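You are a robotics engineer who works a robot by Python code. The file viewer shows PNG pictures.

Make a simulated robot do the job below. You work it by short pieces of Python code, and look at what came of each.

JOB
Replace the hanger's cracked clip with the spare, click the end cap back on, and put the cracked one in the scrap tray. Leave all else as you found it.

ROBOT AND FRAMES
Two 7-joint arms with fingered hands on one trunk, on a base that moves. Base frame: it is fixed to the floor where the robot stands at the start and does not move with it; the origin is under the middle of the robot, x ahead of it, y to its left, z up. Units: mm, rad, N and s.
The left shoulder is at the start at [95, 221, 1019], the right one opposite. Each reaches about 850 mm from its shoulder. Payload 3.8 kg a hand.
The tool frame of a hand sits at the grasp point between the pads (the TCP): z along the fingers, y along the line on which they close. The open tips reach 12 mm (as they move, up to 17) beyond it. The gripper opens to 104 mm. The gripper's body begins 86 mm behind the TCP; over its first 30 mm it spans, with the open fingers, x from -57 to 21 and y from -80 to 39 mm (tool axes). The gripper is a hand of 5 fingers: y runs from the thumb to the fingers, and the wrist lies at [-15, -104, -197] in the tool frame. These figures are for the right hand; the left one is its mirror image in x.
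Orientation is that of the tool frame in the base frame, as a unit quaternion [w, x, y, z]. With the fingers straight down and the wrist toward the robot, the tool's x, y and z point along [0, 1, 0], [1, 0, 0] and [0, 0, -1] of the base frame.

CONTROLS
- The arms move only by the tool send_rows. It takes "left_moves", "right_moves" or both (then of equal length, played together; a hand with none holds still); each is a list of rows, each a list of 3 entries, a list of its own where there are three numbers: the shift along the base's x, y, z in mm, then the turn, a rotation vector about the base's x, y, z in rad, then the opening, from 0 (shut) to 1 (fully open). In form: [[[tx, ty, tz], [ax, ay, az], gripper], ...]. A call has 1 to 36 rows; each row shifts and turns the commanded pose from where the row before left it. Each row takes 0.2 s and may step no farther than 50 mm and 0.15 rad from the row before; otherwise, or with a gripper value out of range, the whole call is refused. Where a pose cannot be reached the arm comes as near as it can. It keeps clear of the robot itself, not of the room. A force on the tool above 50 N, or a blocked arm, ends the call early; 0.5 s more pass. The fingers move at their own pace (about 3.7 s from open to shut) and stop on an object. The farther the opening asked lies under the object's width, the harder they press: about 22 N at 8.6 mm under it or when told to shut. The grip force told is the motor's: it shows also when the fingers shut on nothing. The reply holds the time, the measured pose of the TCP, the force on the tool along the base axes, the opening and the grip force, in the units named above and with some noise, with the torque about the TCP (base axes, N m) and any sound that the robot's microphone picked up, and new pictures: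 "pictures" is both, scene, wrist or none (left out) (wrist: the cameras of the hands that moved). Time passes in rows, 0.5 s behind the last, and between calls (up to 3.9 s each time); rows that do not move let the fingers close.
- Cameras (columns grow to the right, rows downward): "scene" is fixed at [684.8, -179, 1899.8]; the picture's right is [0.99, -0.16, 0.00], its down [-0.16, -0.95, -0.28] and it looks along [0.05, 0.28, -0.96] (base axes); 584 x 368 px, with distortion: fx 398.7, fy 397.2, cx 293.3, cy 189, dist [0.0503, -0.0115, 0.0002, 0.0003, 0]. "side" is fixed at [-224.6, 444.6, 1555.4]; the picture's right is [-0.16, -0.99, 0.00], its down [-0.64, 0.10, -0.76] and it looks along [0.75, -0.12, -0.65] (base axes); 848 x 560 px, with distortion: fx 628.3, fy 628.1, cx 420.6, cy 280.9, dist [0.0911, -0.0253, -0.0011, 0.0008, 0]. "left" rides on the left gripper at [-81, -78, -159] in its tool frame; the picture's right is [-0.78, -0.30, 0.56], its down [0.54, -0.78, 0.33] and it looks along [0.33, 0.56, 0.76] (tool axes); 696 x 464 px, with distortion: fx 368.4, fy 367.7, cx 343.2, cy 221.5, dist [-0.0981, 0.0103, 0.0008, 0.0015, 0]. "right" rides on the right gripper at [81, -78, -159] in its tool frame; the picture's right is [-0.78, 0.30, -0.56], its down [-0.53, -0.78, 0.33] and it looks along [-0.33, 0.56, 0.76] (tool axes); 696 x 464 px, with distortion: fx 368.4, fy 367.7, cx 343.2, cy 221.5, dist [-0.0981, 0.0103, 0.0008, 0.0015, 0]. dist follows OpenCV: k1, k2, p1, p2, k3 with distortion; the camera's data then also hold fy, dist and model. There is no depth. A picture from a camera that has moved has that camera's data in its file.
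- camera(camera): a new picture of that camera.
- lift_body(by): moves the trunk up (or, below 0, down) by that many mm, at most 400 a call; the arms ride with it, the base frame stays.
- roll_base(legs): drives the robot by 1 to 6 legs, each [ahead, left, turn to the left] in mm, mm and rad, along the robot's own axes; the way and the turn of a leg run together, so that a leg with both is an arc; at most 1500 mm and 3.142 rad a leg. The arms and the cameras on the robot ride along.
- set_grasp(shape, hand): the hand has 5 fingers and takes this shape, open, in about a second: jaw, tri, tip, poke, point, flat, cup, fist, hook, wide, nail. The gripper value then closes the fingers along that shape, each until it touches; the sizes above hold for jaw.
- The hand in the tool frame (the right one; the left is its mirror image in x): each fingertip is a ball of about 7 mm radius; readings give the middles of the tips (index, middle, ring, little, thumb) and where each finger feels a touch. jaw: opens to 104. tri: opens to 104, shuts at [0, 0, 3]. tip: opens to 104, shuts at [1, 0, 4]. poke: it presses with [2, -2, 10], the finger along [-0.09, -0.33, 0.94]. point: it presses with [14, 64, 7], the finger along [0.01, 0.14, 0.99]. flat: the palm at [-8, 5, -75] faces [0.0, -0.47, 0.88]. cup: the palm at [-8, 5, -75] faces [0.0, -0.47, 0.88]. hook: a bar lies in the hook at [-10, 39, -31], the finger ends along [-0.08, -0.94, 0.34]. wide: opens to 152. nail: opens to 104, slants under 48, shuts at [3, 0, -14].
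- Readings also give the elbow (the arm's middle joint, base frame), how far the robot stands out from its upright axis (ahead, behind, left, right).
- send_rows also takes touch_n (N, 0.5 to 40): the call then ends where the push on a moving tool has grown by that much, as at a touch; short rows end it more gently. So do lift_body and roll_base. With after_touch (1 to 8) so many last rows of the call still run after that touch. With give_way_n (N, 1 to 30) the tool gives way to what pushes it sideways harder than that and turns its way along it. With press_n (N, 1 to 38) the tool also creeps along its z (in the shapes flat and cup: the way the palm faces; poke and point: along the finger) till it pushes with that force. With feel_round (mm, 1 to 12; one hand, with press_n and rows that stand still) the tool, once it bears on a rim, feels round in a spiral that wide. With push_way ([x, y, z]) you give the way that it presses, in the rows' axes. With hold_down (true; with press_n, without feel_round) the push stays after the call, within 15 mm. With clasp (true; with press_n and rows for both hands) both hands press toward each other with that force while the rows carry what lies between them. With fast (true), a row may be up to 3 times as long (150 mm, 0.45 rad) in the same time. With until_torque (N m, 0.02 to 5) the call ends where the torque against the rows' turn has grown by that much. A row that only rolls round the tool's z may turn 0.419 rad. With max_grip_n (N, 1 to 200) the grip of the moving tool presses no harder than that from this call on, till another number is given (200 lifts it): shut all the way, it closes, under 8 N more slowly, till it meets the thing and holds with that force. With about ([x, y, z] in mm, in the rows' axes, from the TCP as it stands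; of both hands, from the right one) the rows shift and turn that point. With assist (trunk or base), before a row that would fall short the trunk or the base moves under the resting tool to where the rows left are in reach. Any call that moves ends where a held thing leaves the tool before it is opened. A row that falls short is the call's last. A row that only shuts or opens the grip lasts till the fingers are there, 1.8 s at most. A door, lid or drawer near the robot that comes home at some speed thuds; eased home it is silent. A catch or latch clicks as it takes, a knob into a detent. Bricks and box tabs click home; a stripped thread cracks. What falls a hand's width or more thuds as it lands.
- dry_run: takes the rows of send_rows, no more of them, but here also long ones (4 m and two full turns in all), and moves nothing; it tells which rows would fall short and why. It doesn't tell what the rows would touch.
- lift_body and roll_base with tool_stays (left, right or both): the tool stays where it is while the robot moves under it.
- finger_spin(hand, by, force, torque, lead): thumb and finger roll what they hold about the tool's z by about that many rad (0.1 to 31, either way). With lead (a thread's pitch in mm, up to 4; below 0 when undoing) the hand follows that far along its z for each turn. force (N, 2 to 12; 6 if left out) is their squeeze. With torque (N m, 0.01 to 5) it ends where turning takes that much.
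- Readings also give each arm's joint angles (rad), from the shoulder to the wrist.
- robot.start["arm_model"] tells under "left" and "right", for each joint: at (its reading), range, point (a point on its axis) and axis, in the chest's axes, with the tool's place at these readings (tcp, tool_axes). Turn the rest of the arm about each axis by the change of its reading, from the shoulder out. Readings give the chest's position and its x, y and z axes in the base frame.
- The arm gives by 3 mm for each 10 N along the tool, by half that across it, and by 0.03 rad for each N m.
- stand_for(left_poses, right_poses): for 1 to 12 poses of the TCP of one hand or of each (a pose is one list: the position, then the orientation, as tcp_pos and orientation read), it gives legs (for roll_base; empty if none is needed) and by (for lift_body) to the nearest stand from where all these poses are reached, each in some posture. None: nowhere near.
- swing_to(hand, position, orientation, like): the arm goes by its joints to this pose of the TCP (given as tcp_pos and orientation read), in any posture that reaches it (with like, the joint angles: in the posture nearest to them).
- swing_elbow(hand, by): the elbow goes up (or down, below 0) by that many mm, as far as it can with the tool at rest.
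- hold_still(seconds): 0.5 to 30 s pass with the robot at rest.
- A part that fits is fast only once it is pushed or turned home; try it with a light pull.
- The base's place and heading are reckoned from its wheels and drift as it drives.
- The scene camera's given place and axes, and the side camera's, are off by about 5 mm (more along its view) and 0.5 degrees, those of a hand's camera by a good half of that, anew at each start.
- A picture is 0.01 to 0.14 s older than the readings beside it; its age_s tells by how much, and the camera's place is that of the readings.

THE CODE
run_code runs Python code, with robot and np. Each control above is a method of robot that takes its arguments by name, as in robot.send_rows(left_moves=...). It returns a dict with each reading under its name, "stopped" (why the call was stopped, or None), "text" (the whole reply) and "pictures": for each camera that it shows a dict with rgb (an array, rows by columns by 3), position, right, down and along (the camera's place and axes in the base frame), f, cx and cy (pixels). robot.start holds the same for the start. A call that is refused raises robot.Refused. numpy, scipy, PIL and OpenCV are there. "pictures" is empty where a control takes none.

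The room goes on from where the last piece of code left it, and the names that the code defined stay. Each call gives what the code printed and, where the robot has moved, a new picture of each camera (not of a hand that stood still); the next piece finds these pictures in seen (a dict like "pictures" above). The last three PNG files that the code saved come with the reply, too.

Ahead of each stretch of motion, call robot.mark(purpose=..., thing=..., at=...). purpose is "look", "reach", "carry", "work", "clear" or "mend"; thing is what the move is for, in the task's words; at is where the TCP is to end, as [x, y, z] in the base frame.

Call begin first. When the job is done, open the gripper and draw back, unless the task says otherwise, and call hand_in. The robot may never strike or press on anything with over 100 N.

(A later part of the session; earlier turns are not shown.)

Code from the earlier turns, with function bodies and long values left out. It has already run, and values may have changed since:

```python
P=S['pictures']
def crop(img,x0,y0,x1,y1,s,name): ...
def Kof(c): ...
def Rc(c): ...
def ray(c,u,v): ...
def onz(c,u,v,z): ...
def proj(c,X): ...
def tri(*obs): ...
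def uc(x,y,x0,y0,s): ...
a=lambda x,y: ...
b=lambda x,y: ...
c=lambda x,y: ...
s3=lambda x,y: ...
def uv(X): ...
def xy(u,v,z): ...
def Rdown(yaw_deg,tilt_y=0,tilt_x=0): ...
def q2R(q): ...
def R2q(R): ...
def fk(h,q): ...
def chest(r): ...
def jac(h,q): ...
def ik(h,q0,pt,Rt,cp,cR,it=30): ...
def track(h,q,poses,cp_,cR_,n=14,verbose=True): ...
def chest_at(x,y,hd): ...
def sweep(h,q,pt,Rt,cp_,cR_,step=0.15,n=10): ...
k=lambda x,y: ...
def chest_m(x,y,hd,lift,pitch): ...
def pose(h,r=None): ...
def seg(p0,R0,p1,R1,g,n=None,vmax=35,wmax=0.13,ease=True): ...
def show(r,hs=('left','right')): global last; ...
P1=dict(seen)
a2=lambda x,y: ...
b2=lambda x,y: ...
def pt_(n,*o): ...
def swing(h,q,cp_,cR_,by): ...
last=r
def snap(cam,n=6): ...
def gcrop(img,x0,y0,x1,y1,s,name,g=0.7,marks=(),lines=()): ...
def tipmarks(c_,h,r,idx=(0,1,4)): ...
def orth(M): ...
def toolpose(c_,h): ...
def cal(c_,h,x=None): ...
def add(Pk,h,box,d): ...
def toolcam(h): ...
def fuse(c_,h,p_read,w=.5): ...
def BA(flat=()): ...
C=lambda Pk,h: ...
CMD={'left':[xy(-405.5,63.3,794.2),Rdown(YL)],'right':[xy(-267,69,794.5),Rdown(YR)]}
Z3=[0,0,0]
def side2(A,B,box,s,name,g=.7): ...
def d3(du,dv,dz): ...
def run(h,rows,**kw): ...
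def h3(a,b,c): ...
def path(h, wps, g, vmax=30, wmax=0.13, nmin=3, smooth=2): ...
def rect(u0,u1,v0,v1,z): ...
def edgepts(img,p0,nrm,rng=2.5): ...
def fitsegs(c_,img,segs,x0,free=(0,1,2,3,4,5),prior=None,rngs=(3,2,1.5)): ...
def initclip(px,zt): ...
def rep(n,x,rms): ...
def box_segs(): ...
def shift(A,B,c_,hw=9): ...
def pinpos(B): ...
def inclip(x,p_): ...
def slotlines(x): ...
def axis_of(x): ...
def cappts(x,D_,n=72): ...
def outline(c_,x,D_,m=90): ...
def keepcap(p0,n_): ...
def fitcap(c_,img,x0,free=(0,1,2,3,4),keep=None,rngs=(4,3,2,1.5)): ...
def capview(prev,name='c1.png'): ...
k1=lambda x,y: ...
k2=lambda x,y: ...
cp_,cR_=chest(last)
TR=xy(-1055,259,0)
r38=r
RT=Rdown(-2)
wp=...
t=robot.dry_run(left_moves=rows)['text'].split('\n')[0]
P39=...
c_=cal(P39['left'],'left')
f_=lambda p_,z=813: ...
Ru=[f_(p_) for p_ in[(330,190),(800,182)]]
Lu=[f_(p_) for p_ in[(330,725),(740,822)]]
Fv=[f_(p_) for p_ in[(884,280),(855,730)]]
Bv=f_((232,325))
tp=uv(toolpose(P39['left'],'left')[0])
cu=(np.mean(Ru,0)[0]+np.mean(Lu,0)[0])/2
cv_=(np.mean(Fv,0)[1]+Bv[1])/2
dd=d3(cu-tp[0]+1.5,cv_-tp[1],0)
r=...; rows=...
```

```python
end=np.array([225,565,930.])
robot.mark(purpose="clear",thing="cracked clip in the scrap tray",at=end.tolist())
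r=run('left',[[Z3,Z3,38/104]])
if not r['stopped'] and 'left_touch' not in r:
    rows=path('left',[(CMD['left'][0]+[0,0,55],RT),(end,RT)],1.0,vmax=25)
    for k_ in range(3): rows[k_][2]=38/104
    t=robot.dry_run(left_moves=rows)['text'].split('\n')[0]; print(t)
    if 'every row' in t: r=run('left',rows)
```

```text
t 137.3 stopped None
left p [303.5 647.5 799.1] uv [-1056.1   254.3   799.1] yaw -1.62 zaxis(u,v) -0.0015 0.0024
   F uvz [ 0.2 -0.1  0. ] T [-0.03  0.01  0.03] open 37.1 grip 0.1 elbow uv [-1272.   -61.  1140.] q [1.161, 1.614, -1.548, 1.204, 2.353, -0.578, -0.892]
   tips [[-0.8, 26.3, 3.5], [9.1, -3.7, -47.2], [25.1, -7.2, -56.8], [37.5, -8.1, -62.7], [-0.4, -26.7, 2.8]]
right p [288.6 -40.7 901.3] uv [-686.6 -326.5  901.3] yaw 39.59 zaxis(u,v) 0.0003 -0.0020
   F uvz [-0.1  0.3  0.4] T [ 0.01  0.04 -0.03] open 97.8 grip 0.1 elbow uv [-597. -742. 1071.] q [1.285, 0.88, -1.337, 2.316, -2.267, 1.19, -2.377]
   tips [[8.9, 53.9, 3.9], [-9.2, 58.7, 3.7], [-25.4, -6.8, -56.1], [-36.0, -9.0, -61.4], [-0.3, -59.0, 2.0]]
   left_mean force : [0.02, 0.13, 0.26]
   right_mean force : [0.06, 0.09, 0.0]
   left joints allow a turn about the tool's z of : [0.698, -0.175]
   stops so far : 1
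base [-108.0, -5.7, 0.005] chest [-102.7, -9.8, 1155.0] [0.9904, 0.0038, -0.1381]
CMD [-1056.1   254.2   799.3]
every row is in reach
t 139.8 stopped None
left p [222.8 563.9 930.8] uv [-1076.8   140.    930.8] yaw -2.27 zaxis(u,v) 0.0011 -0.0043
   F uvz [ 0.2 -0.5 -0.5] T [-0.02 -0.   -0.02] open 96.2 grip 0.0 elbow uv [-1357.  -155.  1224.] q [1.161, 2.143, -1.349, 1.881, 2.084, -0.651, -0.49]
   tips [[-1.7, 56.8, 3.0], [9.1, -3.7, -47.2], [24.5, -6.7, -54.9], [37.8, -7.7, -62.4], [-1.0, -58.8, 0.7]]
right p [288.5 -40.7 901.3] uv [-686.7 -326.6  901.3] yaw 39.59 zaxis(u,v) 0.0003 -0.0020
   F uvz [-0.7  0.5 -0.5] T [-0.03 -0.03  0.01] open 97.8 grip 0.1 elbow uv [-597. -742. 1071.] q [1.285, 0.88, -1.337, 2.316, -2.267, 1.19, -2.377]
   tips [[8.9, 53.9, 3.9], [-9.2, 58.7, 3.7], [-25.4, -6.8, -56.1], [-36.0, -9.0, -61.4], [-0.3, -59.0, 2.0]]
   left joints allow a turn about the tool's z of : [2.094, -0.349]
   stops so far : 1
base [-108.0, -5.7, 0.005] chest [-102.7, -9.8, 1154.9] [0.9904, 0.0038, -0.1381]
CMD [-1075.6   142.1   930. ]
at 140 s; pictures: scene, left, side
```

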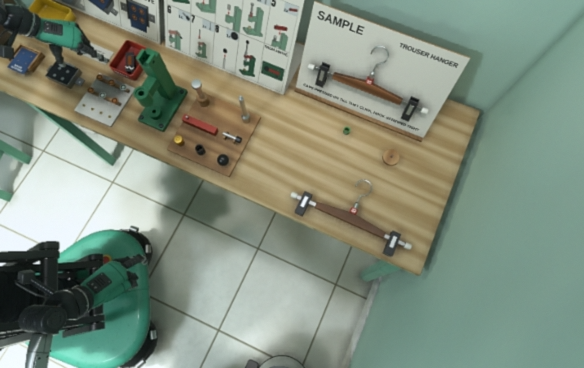

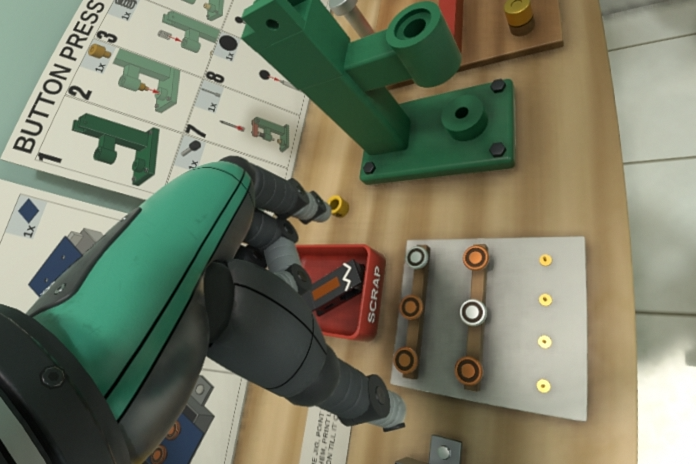

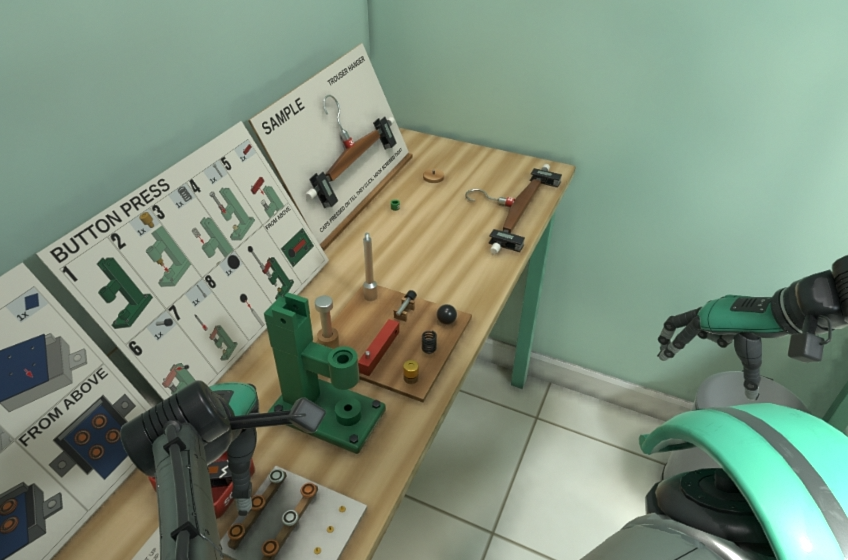

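```python
PF={k_:snap(k_,6) for k_ in('scene','side')}
im=np.vstack([P1['scene']['rgb'][10:285,70:490],PF['scene']['rgb'][10:285,70:490]]); gcrop(im,0,0,420,550,3,'c1.png',g=1)
side2(P['side'],PF['side'],(440,130,590,270),6,'c2.png',g=1)
```

```text
at 143 s; pictures: c1.png, c2.png
```

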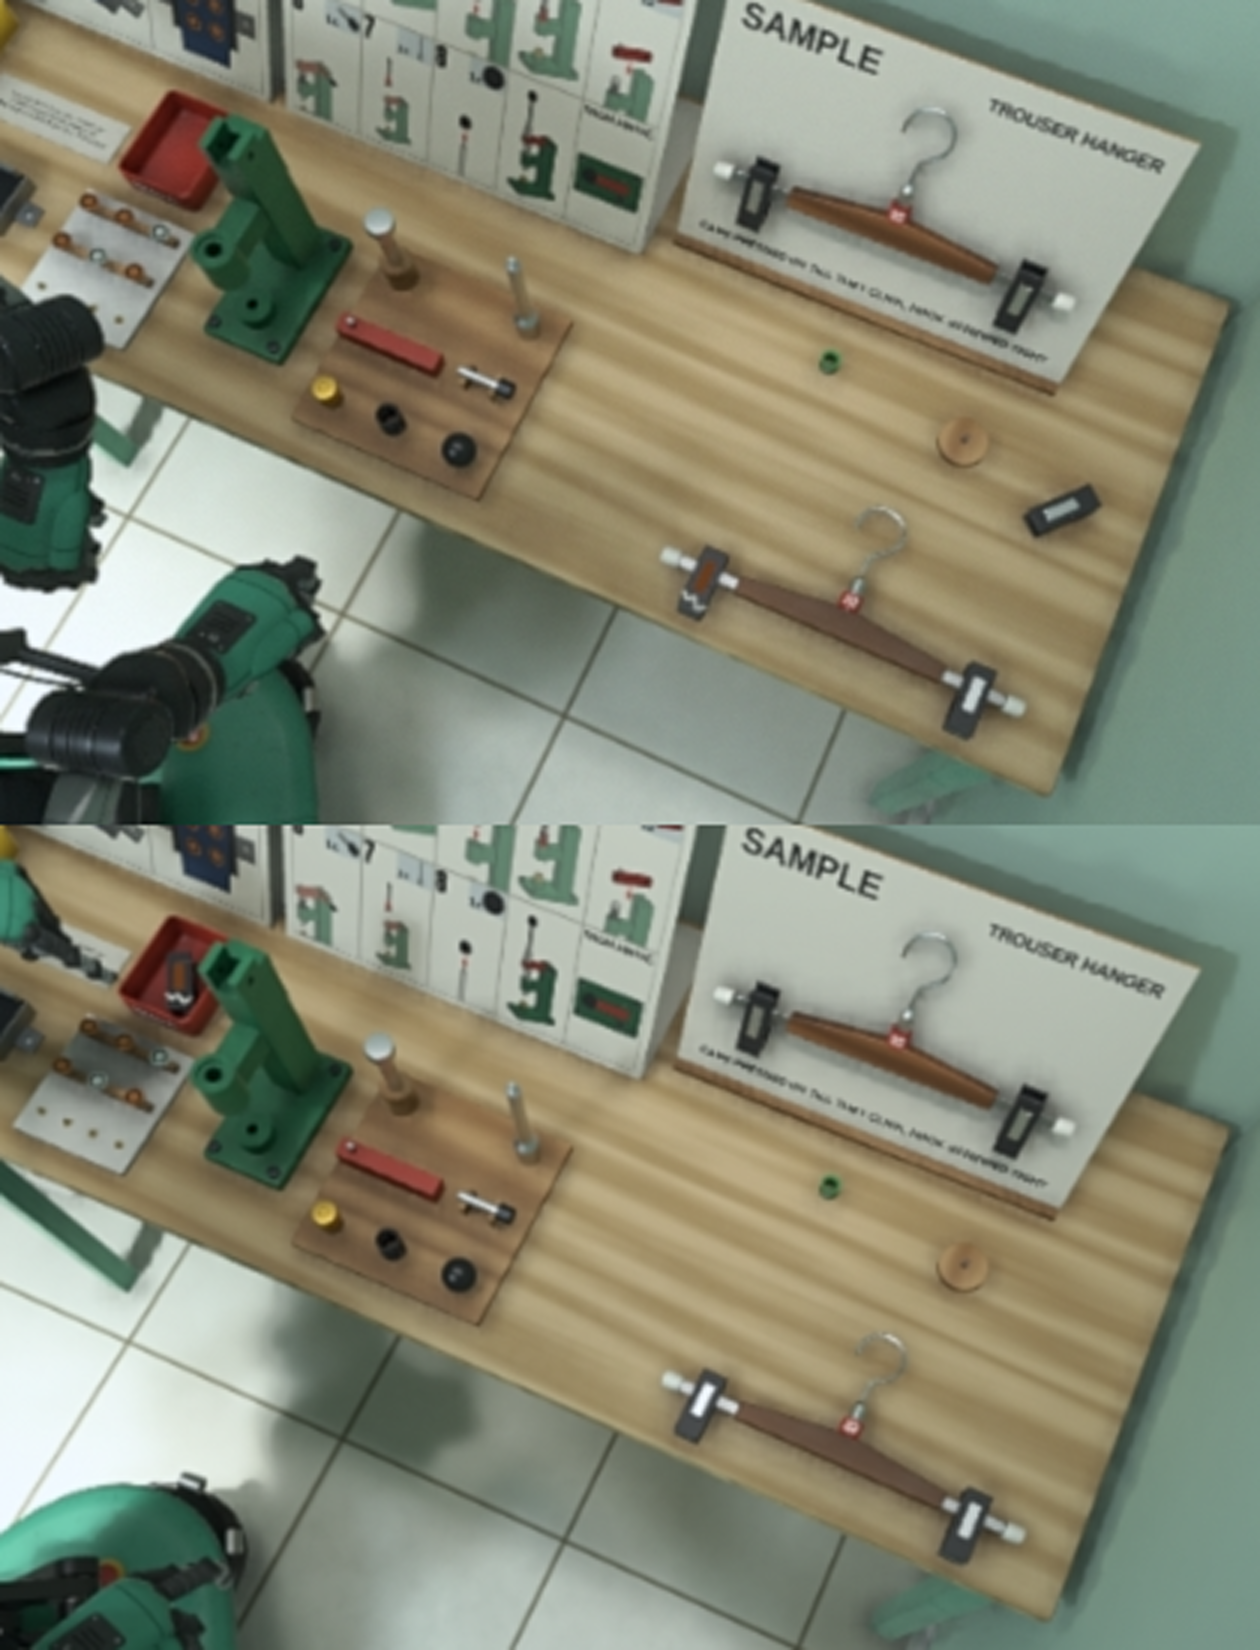

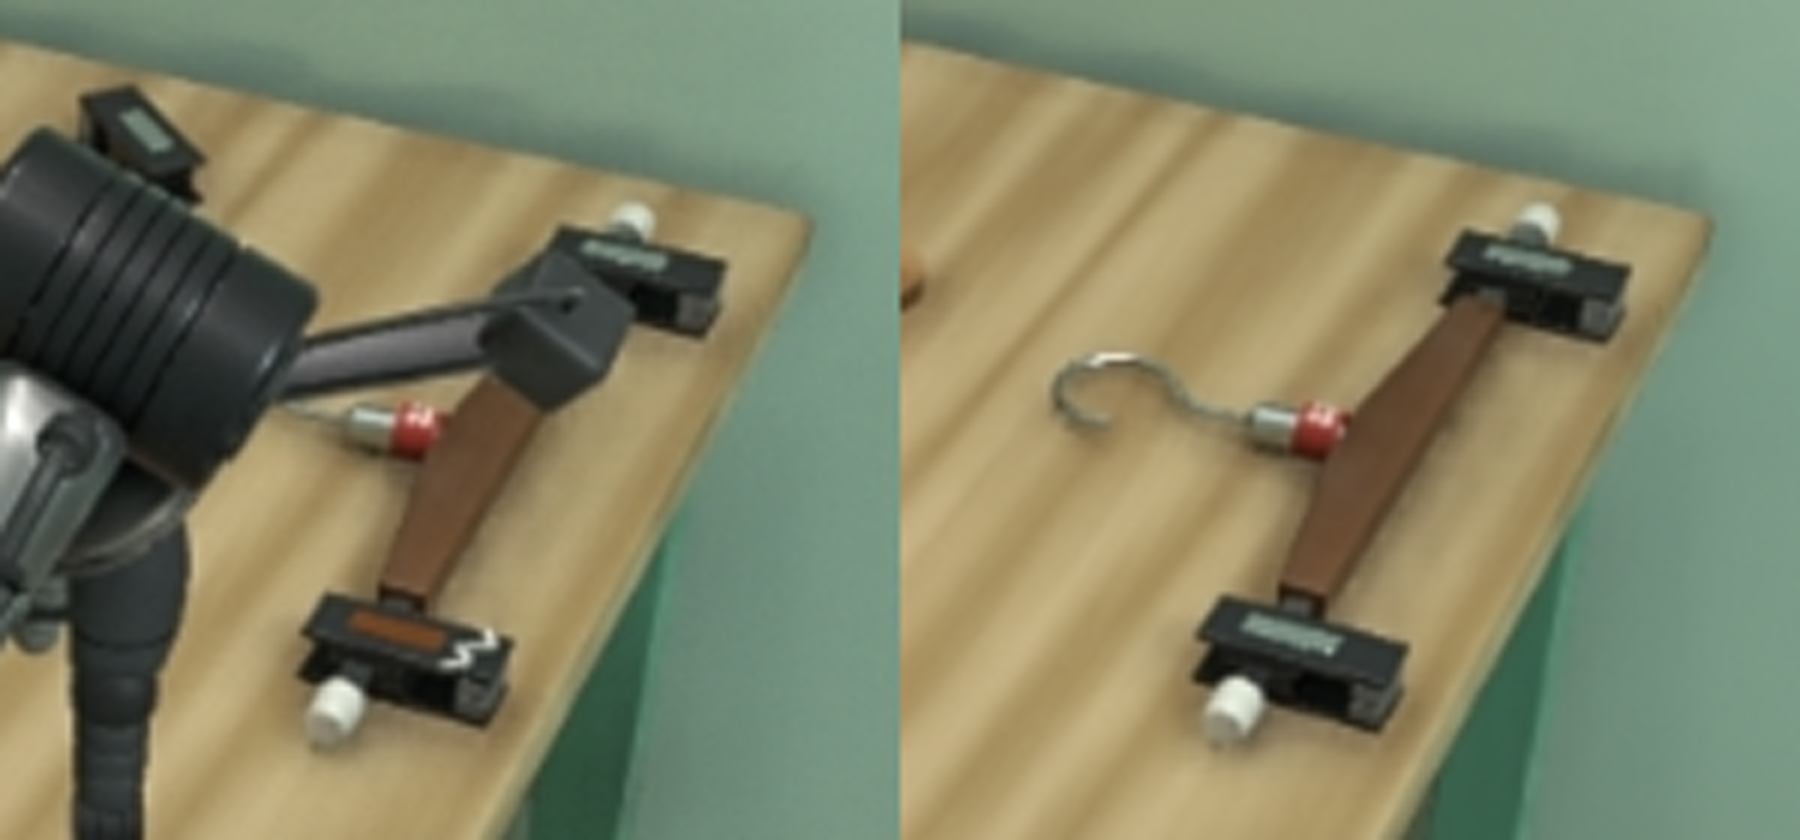

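Request:
hand_in()

```text
Handed in.
```

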